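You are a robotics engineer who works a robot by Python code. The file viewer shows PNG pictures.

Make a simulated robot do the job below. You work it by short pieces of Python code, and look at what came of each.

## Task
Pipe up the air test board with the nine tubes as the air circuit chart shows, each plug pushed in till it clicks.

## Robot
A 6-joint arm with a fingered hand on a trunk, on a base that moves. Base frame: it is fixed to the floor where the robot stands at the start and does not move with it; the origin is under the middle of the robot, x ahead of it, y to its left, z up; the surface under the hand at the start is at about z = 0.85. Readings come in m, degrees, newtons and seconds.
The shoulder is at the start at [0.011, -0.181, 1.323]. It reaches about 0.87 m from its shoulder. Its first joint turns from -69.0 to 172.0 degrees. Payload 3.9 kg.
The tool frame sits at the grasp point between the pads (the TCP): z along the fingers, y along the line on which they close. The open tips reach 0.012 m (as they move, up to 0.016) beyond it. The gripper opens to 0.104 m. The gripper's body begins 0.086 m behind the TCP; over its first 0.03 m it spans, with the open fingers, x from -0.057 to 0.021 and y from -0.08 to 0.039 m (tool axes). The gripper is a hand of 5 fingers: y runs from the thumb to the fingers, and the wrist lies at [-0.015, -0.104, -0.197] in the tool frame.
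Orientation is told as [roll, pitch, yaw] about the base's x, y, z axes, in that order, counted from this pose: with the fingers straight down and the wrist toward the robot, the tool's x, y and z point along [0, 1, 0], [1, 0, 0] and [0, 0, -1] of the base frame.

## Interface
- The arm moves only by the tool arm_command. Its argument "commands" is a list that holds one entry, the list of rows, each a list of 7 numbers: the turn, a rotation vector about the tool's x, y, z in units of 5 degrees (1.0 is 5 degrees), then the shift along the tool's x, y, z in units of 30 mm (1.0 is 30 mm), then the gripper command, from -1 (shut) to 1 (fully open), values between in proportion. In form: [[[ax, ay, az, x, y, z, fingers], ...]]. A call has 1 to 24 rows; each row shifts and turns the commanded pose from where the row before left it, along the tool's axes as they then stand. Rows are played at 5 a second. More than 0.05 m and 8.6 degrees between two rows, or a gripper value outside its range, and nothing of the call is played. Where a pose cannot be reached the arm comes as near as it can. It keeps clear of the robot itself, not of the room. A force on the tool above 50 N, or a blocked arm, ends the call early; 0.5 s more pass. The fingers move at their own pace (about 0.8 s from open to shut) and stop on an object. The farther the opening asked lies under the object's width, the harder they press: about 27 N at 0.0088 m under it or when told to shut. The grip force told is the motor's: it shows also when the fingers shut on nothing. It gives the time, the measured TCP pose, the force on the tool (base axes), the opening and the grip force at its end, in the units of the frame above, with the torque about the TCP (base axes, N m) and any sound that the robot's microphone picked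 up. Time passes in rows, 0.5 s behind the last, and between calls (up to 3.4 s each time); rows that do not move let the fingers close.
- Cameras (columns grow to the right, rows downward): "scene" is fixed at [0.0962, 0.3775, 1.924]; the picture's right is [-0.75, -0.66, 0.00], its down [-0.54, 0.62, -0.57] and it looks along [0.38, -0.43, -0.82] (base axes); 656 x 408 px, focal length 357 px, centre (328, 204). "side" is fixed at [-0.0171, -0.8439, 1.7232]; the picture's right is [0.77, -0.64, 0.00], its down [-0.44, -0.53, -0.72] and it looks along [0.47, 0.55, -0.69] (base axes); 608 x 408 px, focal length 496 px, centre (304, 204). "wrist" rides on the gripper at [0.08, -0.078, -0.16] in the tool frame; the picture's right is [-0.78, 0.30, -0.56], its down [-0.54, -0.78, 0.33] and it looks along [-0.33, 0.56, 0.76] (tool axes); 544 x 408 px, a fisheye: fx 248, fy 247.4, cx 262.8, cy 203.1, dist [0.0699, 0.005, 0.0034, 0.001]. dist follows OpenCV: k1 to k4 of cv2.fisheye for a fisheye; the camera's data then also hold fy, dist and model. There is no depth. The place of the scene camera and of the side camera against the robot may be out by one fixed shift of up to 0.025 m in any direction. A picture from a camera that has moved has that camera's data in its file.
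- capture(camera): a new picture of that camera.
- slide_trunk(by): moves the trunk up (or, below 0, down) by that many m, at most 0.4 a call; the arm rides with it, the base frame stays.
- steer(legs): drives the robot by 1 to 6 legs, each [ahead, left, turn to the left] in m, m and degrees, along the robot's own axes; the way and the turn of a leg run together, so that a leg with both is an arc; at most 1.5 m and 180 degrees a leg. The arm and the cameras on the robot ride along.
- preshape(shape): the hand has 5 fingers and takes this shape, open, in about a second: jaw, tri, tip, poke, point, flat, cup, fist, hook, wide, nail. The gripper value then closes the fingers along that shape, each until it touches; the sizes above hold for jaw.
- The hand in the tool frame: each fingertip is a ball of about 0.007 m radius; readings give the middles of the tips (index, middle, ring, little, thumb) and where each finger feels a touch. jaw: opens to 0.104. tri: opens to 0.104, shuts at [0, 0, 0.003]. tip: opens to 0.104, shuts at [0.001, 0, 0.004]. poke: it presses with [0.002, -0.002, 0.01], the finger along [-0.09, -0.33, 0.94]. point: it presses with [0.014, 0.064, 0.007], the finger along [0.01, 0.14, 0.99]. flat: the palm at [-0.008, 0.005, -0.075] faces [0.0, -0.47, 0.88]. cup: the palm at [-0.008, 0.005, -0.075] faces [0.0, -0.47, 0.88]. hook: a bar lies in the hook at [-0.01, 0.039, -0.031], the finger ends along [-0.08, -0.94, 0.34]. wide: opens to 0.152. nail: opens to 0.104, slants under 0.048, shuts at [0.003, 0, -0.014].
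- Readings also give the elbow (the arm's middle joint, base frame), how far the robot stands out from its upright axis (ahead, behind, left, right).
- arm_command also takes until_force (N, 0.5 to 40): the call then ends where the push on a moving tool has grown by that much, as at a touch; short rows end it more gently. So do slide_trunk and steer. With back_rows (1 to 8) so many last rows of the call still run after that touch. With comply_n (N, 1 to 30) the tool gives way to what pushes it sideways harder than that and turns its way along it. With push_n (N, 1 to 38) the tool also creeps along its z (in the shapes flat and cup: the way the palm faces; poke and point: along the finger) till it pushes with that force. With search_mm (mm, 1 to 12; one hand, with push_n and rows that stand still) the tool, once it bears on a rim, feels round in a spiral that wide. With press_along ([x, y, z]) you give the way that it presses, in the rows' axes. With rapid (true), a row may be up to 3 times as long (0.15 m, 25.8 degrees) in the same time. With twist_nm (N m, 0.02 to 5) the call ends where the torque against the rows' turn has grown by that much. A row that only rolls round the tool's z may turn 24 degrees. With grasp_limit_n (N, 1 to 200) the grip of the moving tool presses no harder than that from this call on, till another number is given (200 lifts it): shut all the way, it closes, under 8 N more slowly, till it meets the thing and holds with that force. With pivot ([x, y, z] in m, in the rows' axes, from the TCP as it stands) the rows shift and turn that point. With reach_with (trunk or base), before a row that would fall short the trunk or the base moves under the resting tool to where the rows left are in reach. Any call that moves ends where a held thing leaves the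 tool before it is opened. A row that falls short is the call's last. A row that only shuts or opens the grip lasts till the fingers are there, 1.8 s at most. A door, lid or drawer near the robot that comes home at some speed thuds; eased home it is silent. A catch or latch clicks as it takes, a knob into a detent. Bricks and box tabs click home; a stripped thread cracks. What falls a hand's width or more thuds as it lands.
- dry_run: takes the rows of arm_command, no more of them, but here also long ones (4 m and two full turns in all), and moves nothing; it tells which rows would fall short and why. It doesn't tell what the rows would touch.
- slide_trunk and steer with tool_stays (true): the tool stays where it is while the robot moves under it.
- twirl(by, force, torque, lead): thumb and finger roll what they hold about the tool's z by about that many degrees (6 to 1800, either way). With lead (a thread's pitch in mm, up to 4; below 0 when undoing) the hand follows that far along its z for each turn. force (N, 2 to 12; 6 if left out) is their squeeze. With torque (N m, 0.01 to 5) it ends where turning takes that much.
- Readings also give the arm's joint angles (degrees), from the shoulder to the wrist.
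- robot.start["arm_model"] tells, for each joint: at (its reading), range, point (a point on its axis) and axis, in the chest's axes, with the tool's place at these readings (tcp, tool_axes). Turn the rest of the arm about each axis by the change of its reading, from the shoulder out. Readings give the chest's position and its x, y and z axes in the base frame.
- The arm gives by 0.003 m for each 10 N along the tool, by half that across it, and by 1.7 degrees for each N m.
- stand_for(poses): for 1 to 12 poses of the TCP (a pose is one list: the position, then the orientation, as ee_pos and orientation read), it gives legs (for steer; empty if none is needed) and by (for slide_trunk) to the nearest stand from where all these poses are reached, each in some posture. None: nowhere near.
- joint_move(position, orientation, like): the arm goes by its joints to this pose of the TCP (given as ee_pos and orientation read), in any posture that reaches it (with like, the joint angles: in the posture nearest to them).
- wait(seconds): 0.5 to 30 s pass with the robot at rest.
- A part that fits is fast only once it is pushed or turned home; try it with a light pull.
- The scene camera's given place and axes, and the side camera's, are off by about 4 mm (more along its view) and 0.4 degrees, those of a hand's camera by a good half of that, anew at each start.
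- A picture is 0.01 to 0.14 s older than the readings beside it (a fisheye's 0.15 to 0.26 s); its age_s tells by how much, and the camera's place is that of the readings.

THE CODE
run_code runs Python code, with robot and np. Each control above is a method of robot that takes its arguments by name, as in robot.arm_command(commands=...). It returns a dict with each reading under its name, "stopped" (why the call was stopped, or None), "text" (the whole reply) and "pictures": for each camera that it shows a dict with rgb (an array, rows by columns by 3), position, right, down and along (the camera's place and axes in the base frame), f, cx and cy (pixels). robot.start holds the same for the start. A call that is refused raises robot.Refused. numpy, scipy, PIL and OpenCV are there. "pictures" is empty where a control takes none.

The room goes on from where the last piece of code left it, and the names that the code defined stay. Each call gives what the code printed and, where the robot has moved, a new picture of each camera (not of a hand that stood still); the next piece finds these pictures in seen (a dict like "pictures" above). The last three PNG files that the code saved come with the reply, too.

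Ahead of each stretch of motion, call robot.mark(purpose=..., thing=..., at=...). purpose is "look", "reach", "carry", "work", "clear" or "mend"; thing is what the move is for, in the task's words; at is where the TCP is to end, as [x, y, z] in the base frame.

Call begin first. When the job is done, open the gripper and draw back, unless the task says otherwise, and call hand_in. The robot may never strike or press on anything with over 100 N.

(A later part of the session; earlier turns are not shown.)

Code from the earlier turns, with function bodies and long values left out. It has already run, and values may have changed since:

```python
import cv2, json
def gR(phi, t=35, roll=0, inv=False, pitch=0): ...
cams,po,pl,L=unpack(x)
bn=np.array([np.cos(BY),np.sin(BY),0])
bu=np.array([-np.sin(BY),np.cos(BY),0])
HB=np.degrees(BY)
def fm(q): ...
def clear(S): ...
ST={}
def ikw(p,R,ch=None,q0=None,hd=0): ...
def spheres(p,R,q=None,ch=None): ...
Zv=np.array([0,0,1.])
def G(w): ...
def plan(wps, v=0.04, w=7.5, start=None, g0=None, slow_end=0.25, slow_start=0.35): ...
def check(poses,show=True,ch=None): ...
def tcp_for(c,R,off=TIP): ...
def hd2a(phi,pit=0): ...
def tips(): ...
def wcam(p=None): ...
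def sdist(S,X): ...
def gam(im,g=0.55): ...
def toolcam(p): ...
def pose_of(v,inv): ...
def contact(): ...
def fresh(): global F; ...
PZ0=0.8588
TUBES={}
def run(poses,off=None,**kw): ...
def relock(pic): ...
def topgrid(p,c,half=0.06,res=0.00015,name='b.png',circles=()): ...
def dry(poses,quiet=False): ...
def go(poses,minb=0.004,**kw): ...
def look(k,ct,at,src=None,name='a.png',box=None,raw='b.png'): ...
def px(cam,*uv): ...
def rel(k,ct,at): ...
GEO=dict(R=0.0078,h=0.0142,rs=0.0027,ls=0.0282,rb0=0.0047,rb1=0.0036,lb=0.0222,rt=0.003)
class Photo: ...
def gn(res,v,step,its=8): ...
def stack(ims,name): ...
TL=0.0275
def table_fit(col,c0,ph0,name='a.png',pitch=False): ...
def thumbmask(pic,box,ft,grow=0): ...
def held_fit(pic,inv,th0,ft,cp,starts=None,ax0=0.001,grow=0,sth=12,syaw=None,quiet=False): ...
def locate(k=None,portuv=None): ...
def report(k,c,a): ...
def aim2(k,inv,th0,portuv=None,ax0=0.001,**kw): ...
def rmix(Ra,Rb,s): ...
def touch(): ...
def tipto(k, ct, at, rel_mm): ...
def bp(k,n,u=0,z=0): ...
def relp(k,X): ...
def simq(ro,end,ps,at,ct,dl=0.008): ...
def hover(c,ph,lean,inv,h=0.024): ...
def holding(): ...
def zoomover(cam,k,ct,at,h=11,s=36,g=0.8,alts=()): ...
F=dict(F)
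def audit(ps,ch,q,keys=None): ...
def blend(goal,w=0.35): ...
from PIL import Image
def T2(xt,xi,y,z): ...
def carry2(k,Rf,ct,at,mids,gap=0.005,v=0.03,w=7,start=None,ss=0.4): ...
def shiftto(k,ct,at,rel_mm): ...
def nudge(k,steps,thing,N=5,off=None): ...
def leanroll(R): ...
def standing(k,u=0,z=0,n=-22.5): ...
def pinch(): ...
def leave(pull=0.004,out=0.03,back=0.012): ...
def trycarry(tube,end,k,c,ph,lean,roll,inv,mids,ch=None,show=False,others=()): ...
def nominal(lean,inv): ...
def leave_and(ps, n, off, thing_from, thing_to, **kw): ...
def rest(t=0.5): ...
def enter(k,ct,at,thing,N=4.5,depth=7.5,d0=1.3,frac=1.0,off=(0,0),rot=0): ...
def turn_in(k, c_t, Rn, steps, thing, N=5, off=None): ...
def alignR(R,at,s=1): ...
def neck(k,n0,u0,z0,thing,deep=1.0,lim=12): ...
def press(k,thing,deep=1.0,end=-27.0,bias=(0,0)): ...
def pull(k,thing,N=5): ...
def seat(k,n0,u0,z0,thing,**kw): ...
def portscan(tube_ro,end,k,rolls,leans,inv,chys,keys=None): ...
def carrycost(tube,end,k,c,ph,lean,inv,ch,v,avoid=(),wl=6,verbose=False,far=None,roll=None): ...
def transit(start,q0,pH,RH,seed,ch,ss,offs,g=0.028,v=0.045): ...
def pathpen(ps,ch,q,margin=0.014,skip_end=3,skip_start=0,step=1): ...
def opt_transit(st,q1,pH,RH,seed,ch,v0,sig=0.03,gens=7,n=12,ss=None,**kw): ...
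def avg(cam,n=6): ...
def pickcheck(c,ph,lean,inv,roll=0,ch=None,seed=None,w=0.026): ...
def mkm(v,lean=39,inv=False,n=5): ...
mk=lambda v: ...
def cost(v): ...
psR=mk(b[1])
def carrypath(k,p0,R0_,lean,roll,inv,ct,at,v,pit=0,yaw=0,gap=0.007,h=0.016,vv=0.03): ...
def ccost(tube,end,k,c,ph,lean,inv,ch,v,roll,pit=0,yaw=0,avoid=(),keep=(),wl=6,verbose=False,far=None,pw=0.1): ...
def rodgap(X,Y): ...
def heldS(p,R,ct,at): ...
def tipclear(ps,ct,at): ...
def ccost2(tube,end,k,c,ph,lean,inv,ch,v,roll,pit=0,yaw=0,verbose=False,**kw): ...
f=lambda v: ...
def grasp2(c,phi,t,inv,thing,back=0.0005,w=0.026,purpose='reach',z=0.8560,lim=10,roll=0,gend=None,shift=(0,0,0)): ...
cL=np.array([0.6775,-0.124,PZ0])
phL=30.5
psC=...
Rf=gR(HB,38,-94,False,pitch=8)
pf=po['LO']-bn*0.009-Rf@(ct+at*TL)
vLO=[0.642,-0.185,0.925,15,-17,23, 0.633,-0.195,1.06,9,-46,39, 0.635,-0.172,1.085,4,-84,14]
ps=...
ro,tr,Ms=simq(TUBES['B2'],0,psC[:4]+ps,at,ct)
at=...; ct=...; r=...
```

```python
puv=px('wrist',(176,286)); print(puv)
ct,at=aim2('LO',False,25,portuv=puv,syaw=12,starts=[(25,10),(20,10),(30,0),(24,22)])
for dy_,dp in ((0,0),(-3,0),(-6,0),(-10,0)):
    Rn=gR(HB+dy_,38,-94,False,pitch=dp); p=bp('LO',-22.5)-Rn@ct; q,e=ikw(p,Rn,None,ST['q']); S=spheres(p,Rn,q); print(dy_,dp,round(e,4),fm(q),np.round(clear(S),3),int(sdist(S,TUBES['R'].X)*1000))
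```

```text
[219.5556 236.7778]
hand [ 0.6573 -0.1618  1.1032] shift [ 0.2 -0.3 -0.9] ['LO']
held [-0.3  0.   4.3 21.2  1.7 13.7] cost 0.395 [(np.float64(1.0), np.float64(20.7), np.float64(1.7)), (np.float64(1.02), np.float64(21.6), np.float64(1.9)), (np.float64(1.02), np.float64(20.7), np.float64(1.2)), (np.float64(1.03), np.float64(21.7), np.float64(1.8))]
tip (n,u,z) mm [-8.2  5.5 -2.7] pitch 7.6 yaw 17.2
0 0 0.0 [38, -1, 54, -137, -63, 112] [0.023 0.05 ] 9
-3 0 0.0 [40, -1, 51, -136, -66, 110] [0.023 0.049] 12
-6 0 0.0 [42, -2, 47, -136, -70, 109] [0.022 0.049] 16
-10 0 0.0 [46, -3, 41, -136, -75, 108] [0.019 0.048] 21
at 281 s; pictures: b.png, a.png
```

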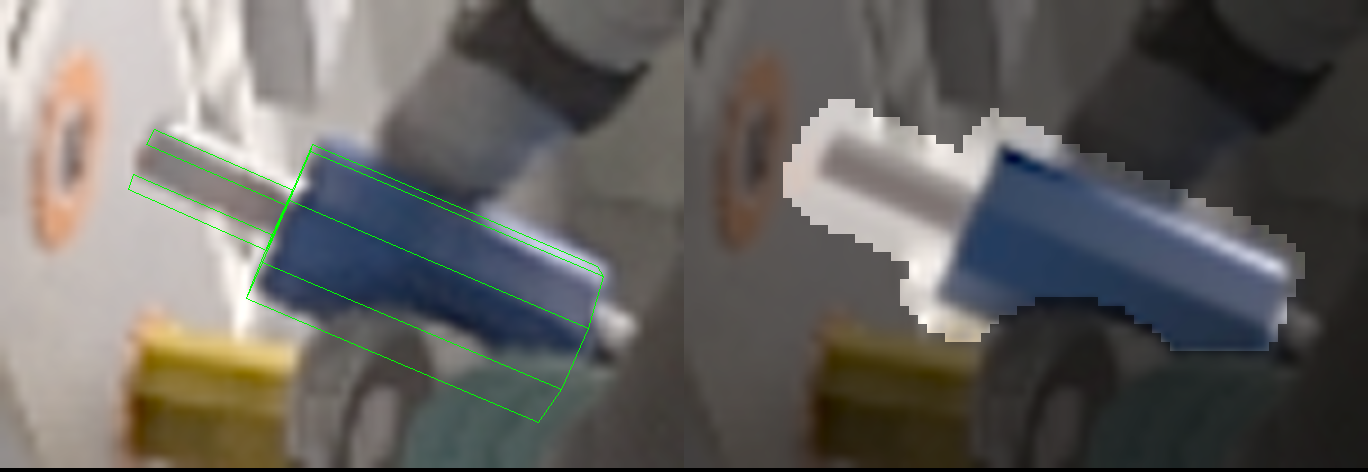

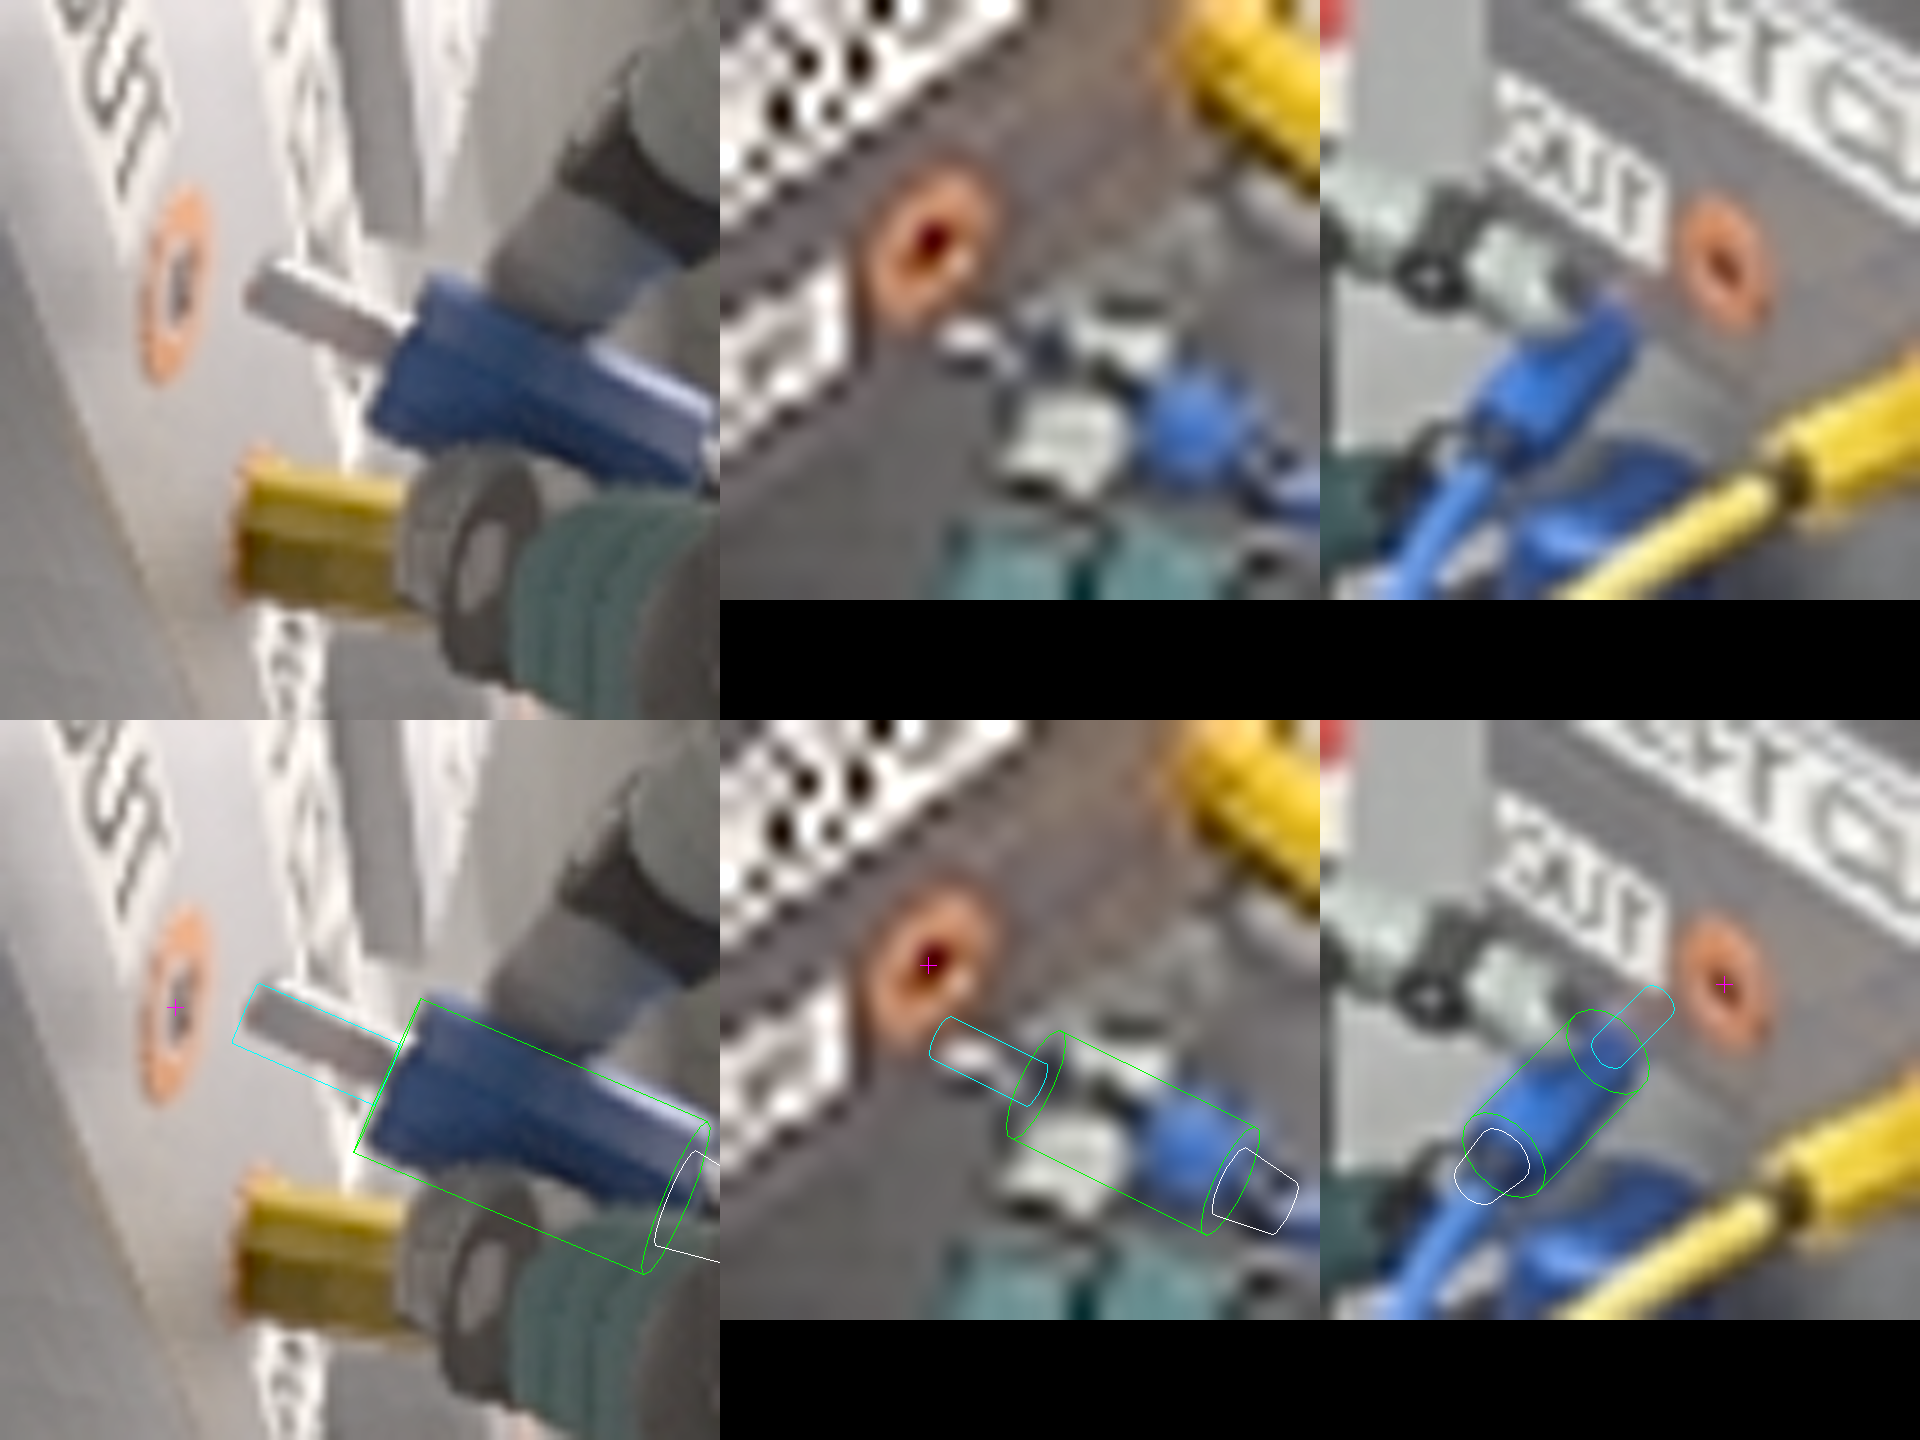

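```python
def enter2(k,ct,at,Rn,thing,N=5,d0=1.5,lead=(0,0),pre=(2.4,3.1,3.7,4.2),more=(5.4,6.7,8.0,9.2),bias=(0,0),dryonly=False):
    d=rel(k,ct,at); g0=-d[0]; p0,Rs=ST['p'].copy(),ST['R'].copy(); aw=Rs@at; c0=p0+Rs@ct; sl=np.array([aw@bu,aw[2]])
    gs=([g0-(g0-2.2)*0.35,g0-(g0-2.2)*0.78] if np.hypot(d[1],d[2])>2.5 or g0>6 else [g0-(g0-2.2)*0.5]); n0=len(gs)
    seq=[(g,min(1,(i+1)/n0*0.97),0) for i,g in enumerate(gs)]+[(g,1,0) for g in np.linspace(2.2,-d0,4)]
    seq+=[(-x,1,((i+1)/len(pre))**1.15) for i,x in enumerate(pre)]+[(-x,1,1) for x in more]
    ps=[]
    for g,s,f_ in seq:
        lat=(np.array(lead)-d[1:])*s+(sl*27.5-np.array(lead)+np.array(bias))*f_; dn=-(np.sqrt(1-((1-f_)*np.linalg.norm(sl))**2)-aw@bn)*27.5; R_=rmix(Rs,Rn,f_)
        ps.append((c0+(bn*(g0-g+dn)+bu*lat[0]+Zv*lat[1])*0.001-R_@ct,R_,-1))
    o=check(ps)
    if o[:,3].min()<0.003 or not dry(ps,True) or dryonly: print('NOT RUN'); return None
    robot.mark(purpose='work',thing=thing,at=ps[-1][0].tolist())
    return run(ps,until_force=N)
fresh(); locate('LO',puv)
(ct,at),im=held_fit(F['wrist'],False,20,np.array(ST['r']['fingertips'])[4],contact(),syaw=12,starts=[(20,12),(16,12)]); report('LO',ct,at); stack([im],'b.png')
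d=rel('LO',ct,at)
if np.linalg.norm(d-[-8.4,6.2,-2.4])<2.5:
    ct,at=tipto('LO',ct,at,d+[-0.7,0.9,0.3]); report('LO',ct,at)
    r=enter2('LO',ct,at,gR(HB-9,38,-94,False,pitch=-1),'blue tube plug into LEFT CLAMP OUT',lead=(-0.3,0))
    if r:
        r=rest(); print(r['mean force'],touch()); cA=ct.copy(); fresh(); relock(F['wrist']); print('centre',relp('LO',ST['p']+ST['R']@cA))
        c2,a2=standing('LO',0,0,-23); look('LO',c2,a2,F)
```

```text
hand [ 0.6573 -0.1618  1.1032] shift [ 0.2 -0.3 -0.9] ['LO']
held [-0.2  0.1  4.7 19.8  3.4 12.4] cost 0.379 [(np.float64(1.0), np.float64(19.4), np.float64(3.2)), (np.float64(1.0), np.float64(20.2), np.float64(3.6))]
tip (n,u,z) mm [-8.2  5.9 -1.8] pitch 9.2 yaw 18.8
tip (n,u,z) mm [-8.9  6.8 -1.5] pitch 10.0 yaw 21.0
rows 14 ikerr 0.0000 limit margin 20 maxdq 4 board 0.016 table 0.030 min j4 42 min|j6| 72 end [45, -3, 42, -136, -73, 107]
t 291.1 p [0.6657, -0.162, 1.111] o [-166.4, -85.8, 103.7] F [0.3, 0.0, 0.8] w 0.0074 8.4 q [43, -2, 45, -137, -73, 110] | touch: [[0.0014, 0.0095, 0.0039], -, -, -, [-0.0008, -0.0059, 0.0033]] / joints allow a turn about the tool's z of: [20.0, -60.0] / stopped in row 11: the force on the tool changed by as much as was asked; the commanded pose now lies on the row's line, as far along as the tool got
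   off goal mm [-8.2 -2.4  1.1] deg [-0.4 -2.7  2. ]
[-0.32, 0.0, -0.79] [[0.0006, 0.009, 0.0044], -, -, -, [-0.0005, -0.0062, 0.0041]]
centre [-25.7  -4.4   0.3]
at 292 s; pictures: scene, wrist, side, b.png, a.png
```

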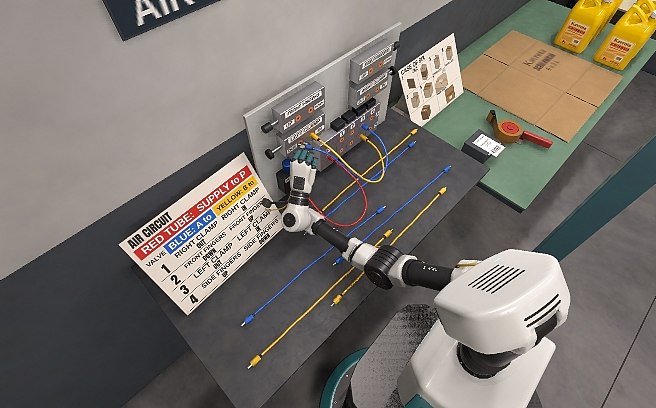

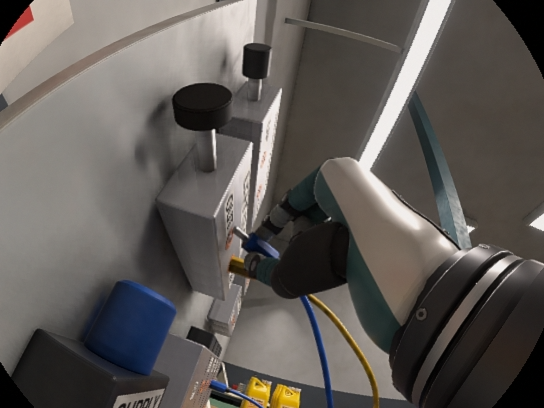

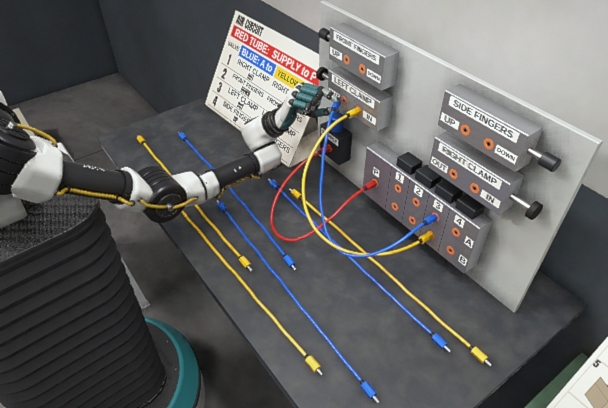

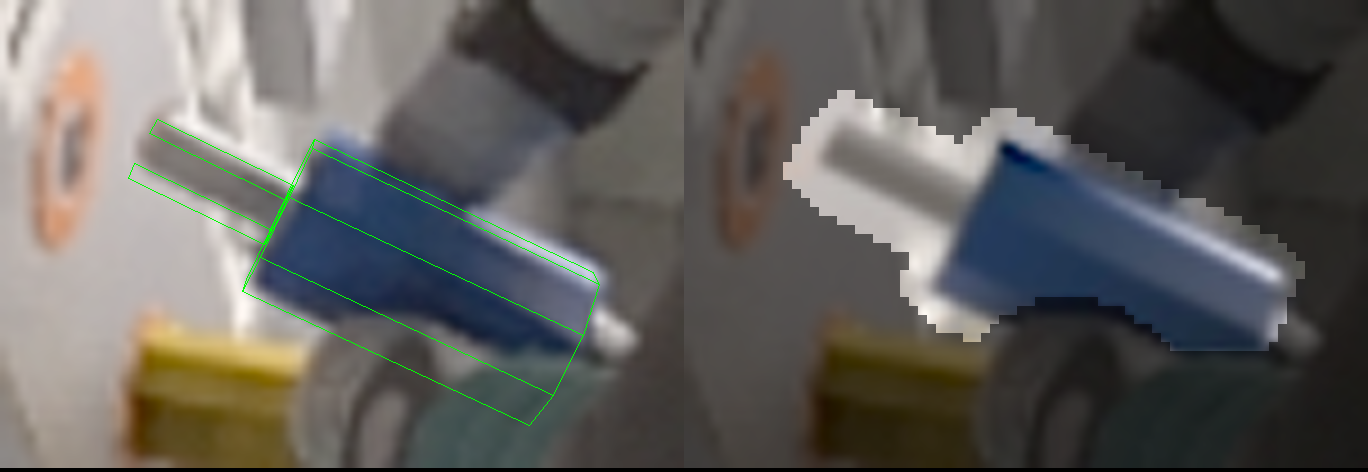

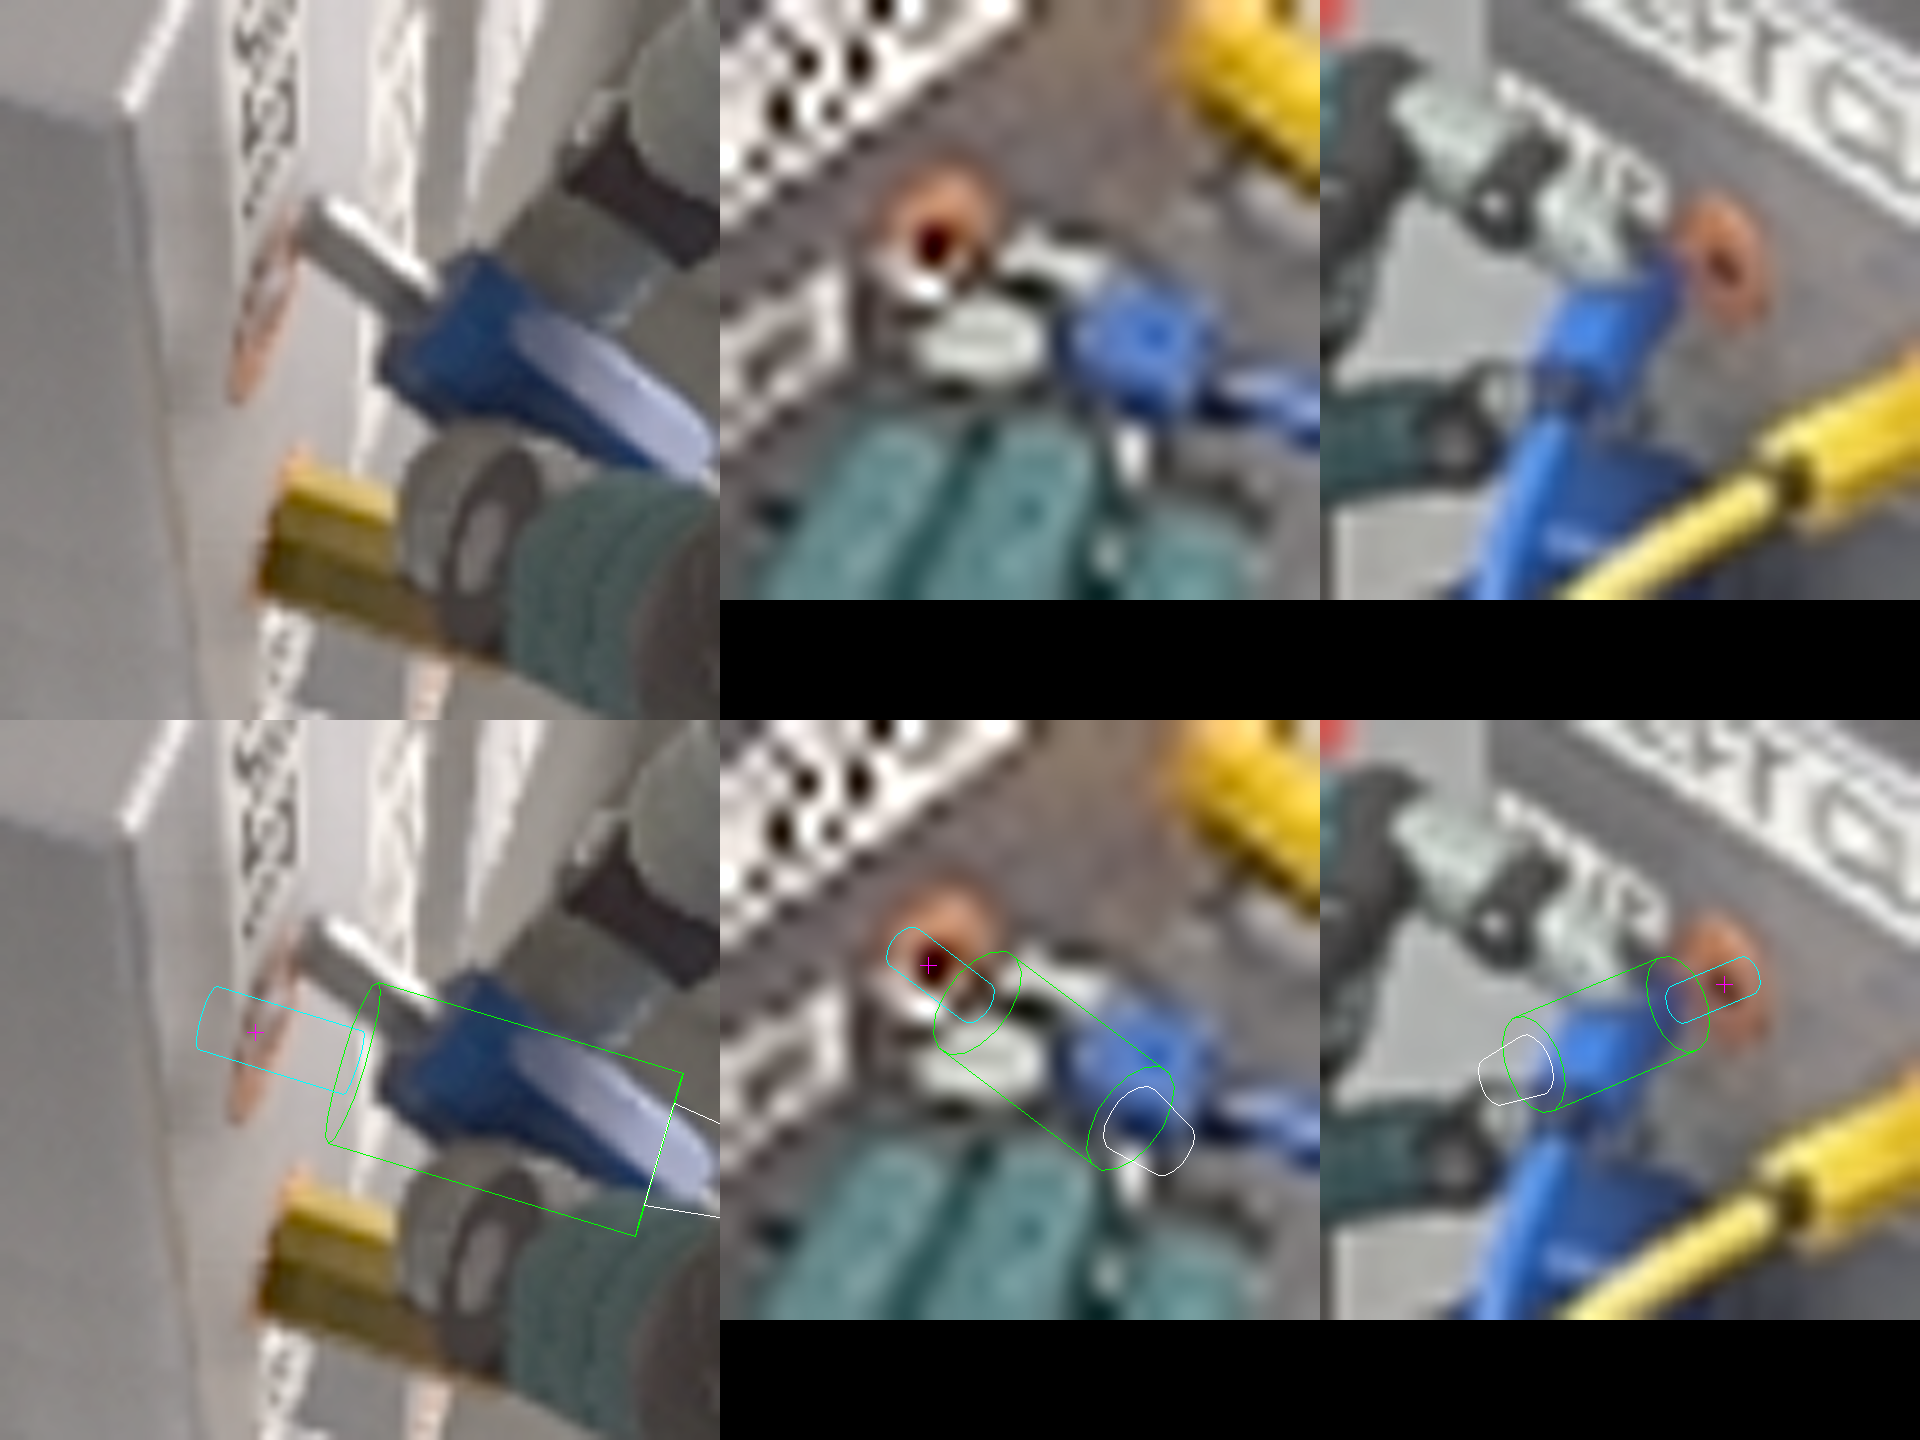

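```python
fresh(); locate('LO',px('wrist',(265,313)))
print(ST['r']['fingertips'][0],ST['r']['fingertips'][4],touch())
def held_fit2(pic,inv,th0,ya0,starts=None,ax0=0.001,sth=12,syaw=12,cp=None):
    cp=contact() if cp is None else cp; ft=np.array(ST['r']['fingertips'])[4]
    tc=toolcam(pic); box=(228,214,286,272) if inv else (212,214,288,272); Ph=Photo(tc,box,thumbmask(pic,box,ft,0))
    def un(v): c,a=pose_of(v,inv); return c,a,v[5],GEO
    def res(v):
        c,a,ro,g=un(v); d=c-cp-[0,0.0005,0]
        return np.r_[Ph.res(c,a,ro,g),(d@a-ax0)/0.002,(d-a*(d@a))/0.0007,(v[4]-ya0)/syaw,(v[3]-th0)/sth]
    out=[]
    for th,ya,ro in starts or [(th0,ya0,0),(th0-6,ya0+3,12),(th0+6,ya0-3,24),(th0,ya0+5,34)]:
        a=pose_of([0,0,0,th,ya],inv)[1]; v=np.r_[(cp+a*ax0)*1000+[0,0.7,0],th,ya,ro]
        for k in range(3): Ph.prep(*un(v),dil=3 if k==0 else 2); v,cs,sd_=gn(res,v,[0.2,0.15,0.25,1,0.6,2],its=6)
        out.append((cs/Ph.W.sum(),v))
    v=min(out,key=lambda o:o[0])[1]; Ph.prep(*un(v)); o2=[]
    for _,v in out: v,cs,sd_=gn(res,v,[0.2,0.15,0.25,1,0.6,2],its=8); o2.append((cs,v))
    o2.sort(key=lambda o:o[0]); good=[o[1] for o in o2 if o[0]<o2[0][0]*1.04]; v=np.mean(good,0); v[5]=good[0][5]
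    print('held',v.round(1),'cost %.3f'%(o2[0][0]/Ph.W.sum()),[(float(round(o[0]/o2[0][0],2)),float(round(o[1][3],1)),float(round(o[1][4],1))) for o in o2])
    return pose_of(v,inv),Ph.show(*un(v),sc=9)
(ct,at),im=held_fit2(F['wrist'],False,5,15); report('LO',ct,at); stack([im],'b.png'); look('LO',ct,at,F)
```

```text
hand [ 0.6667 -0.163   1.1096] shift [ 0.8 -0.3 -0.9] ['LO']
[0.001, 0.0108, 0.0041] [0.0012, -0.0115, 0.003] [[0.0006, 0.009, 0.0044], -, -, -, [-0.0005, -0.0062, 0.0041]]
held [-1.1  0.8  5.7  4.6 15.6 12.6] cost 0.295 [(1.0, 4.6, 15.6), (1.18, 12.7, 16.8), (1.19, 14.1, 21.6), (1.26, 9.8, 20.7)]
tip (n,u,z) mm [-1.6  7.3  7.7] pitch 14.9 yaw 27.6
at 296 s; pictures: b.png, a.png
```

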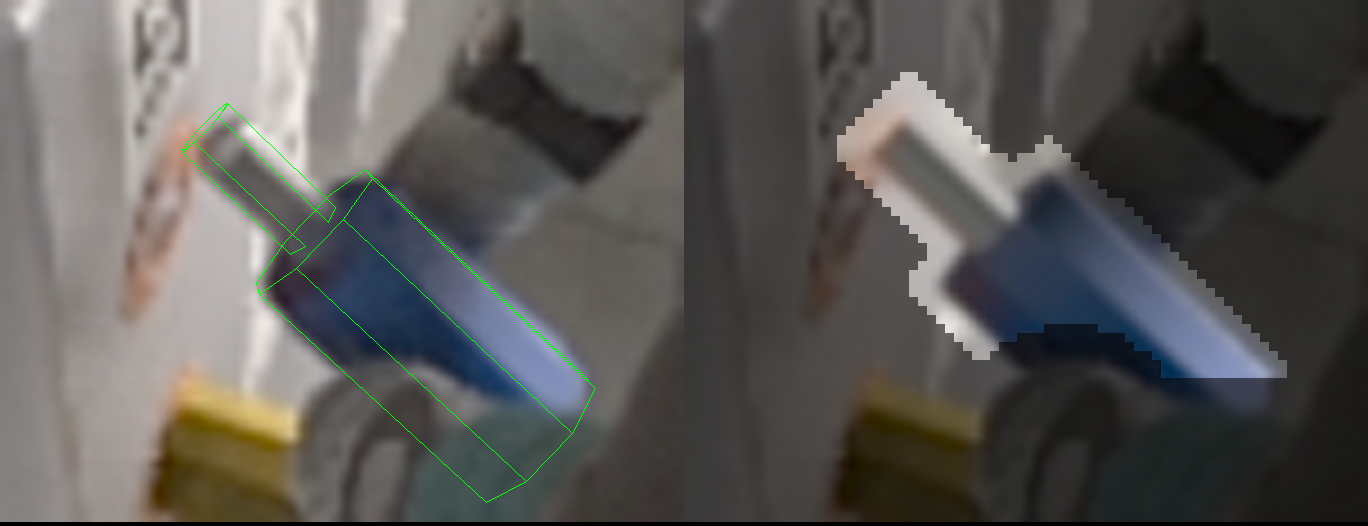

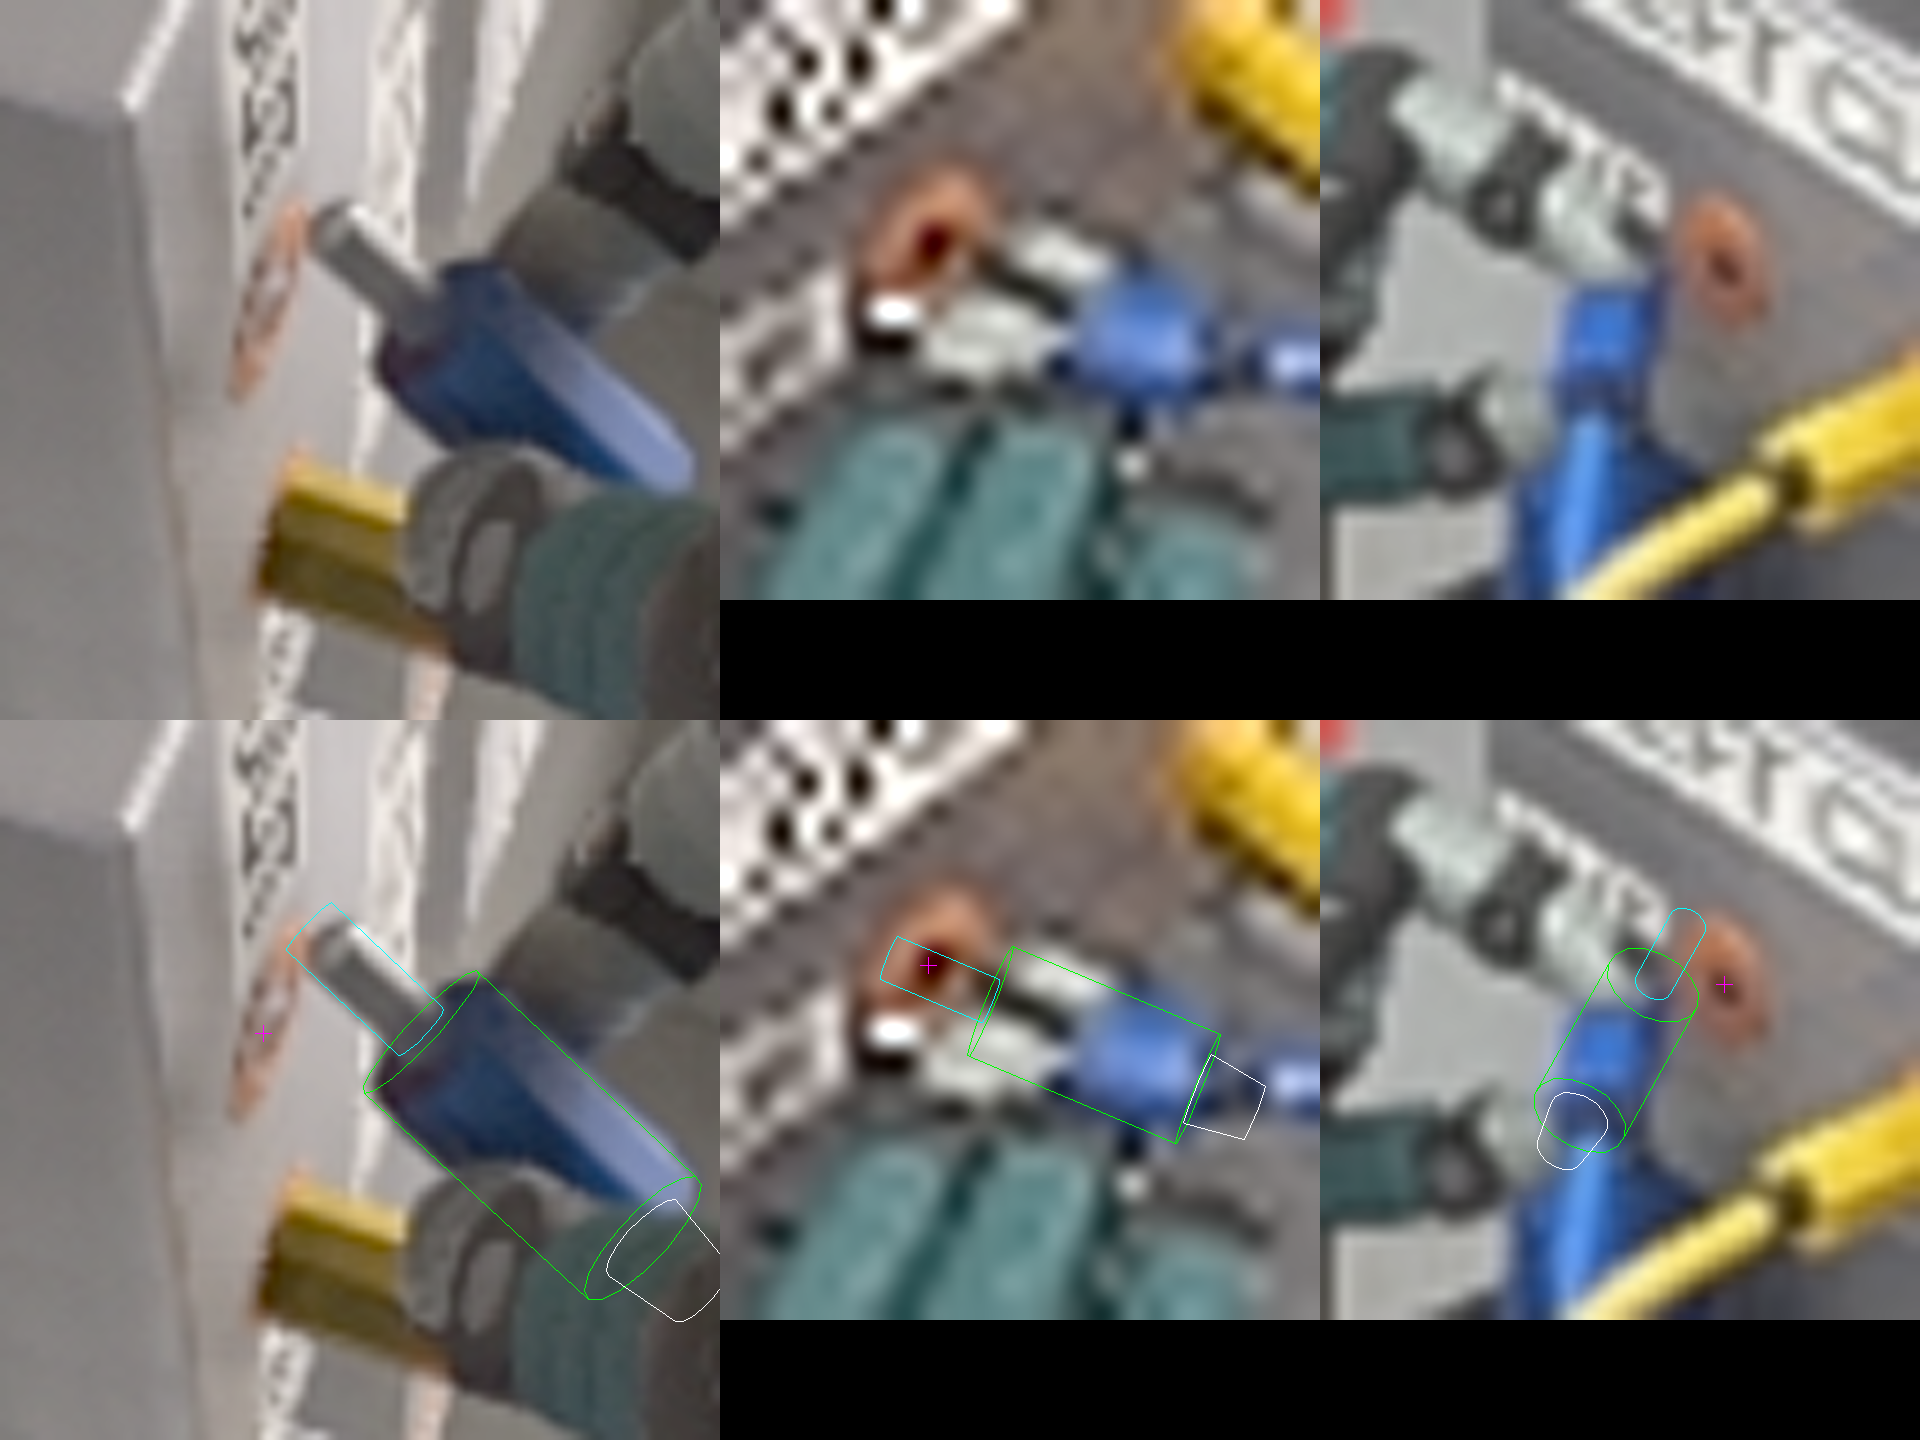

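```python
fresh(); look('LO',ct,at,F)
Image.fromarray(np.hstack([cv2.resize(F['scene']['rgb'][110:240,280:410],None,fx=7,fy=7,interpolation=cv2.INTER_CUBIC),cv2.resize(F['side']['rgb'][88:270,260:442],None,fx=5,fy=5,interpolation=cv2.INTER_CUBIC)])).save('b.png')
```

```text
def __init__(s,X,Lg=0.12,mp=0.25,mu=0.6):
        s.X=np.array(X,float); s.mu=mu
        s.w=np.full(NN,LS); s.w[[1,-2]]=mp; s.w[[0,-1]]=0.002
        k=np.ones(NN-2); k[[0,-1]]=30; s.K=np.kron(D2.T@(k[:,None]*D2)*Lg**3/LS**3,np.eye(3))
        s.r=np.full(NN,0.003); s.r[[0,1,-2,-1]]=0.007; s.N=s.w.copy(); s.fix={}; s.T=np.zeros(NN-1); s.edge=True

at 300 s; pictures: a.png, b.png
```

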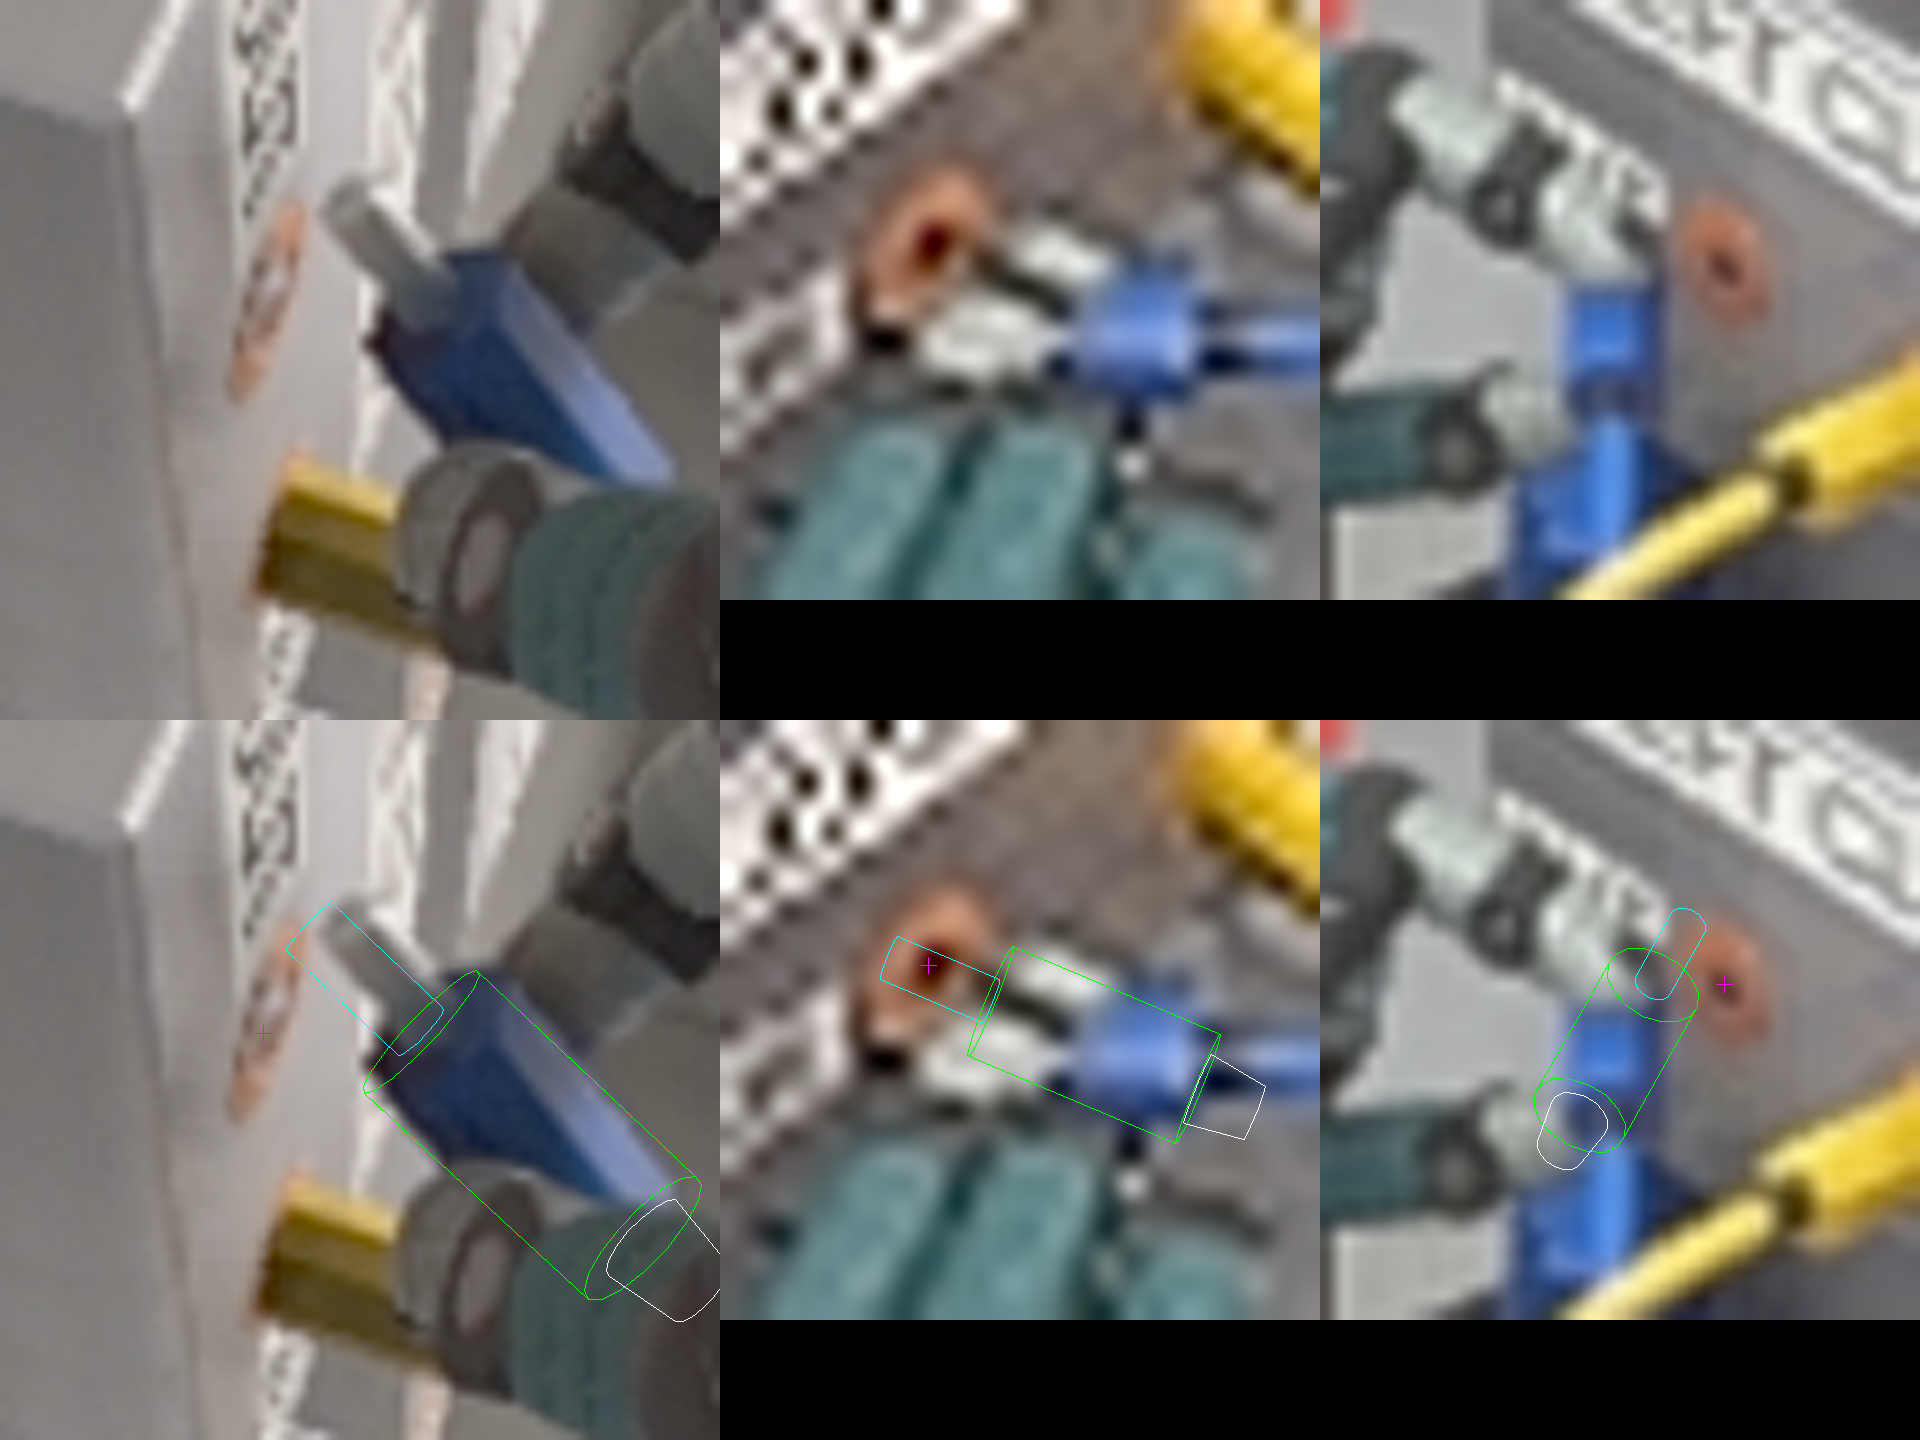

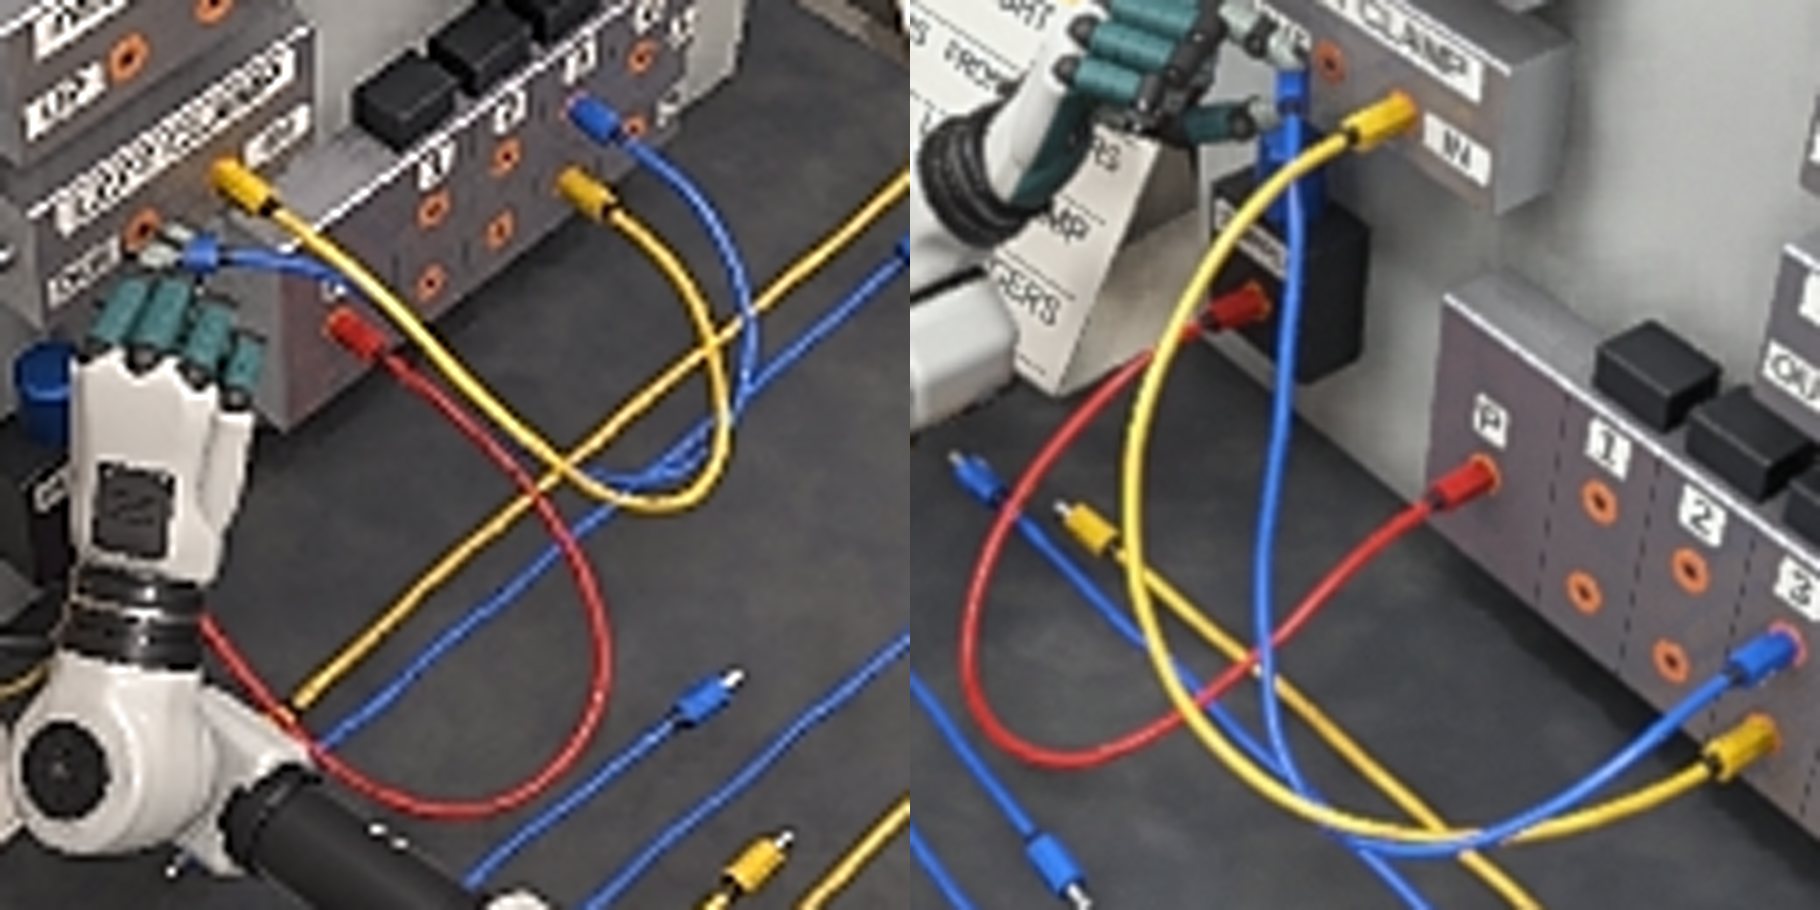

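```python
cS=np.array([0.627,-0.172,PZ0]); phS=20
pE,RE=hover(cS,phS,36,False,0.028)
v_=[0.633,-0.170,1.09,2,-84,10, 0.625,-0.188,1.05,9,-46,28, 0.622,-0.18,0.94,17,-12,14]
ps=plan([(ST['p']-bn*0.014,ST['R'],-1)]+[(np.array(m[0]),m[1],-1) for m in mkm(v_,37,False,6)]+[(pE,RE,-1)],v=0.032,w=7.5,g0=-1)
audit(ps,ST['ch'],ST['q'],keys=['R','Y2'])
robot.mark(purpose='mend',thing='blue tube plug turned in the pinch',at=pE.tolist())
r=go(ps,minb=0.008)
if r:
    print(r['fingertips'][0],r['fingertips'][4],holding()); rest(); fresh(); relock(F['wrist'])
    Image.fromarray(cv2.resize(gam(F['wrist']['rgb'][200:290,205:305],0.6),None,fx=9,fy=9,interpolation=cv2.INTER_CUBIC)).save('a.png')
```

```text
rows 18 err 0.0000 margin 19 maxdq 11 board 0.040 table 0.023 plugs 0.041 j2 -4 j4 52 end [26, 0, 86, -26, -67, 83] {'R': (14, 1), 'Y2': (9, 7)}
rows 18 ikerr 0.0000 limit margin 19 maxdq 11 board 0.040 table 0.023 min j4 52 min|j6| 48 end [26, 0, 86, -26, -67, 83]
t 304.8 p [0.6239, -0.1727, 0.8904] o [36.1, 0.2, -70.1] F [-0.4, 0.0, 0.0] w 0.008 4.3 q [26, -1, 86, -26, -67, 83] | touch: [[0.0011, 0.0063, 0.0042], -, -, -, [0.0004, -0.0078, 0.0031]] / joints allow a turn about the tool's z of: [100.0, -230.0]
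   off goal mm [-0.8  0.1  1.1] deg [ 0.2 -0.  -0.1]
[0.001, 0.0108, 0.0041] [0.0001, -0.0113, 0.0018] True
at 306 s; pictures: scene, wrist, side, a.png
```

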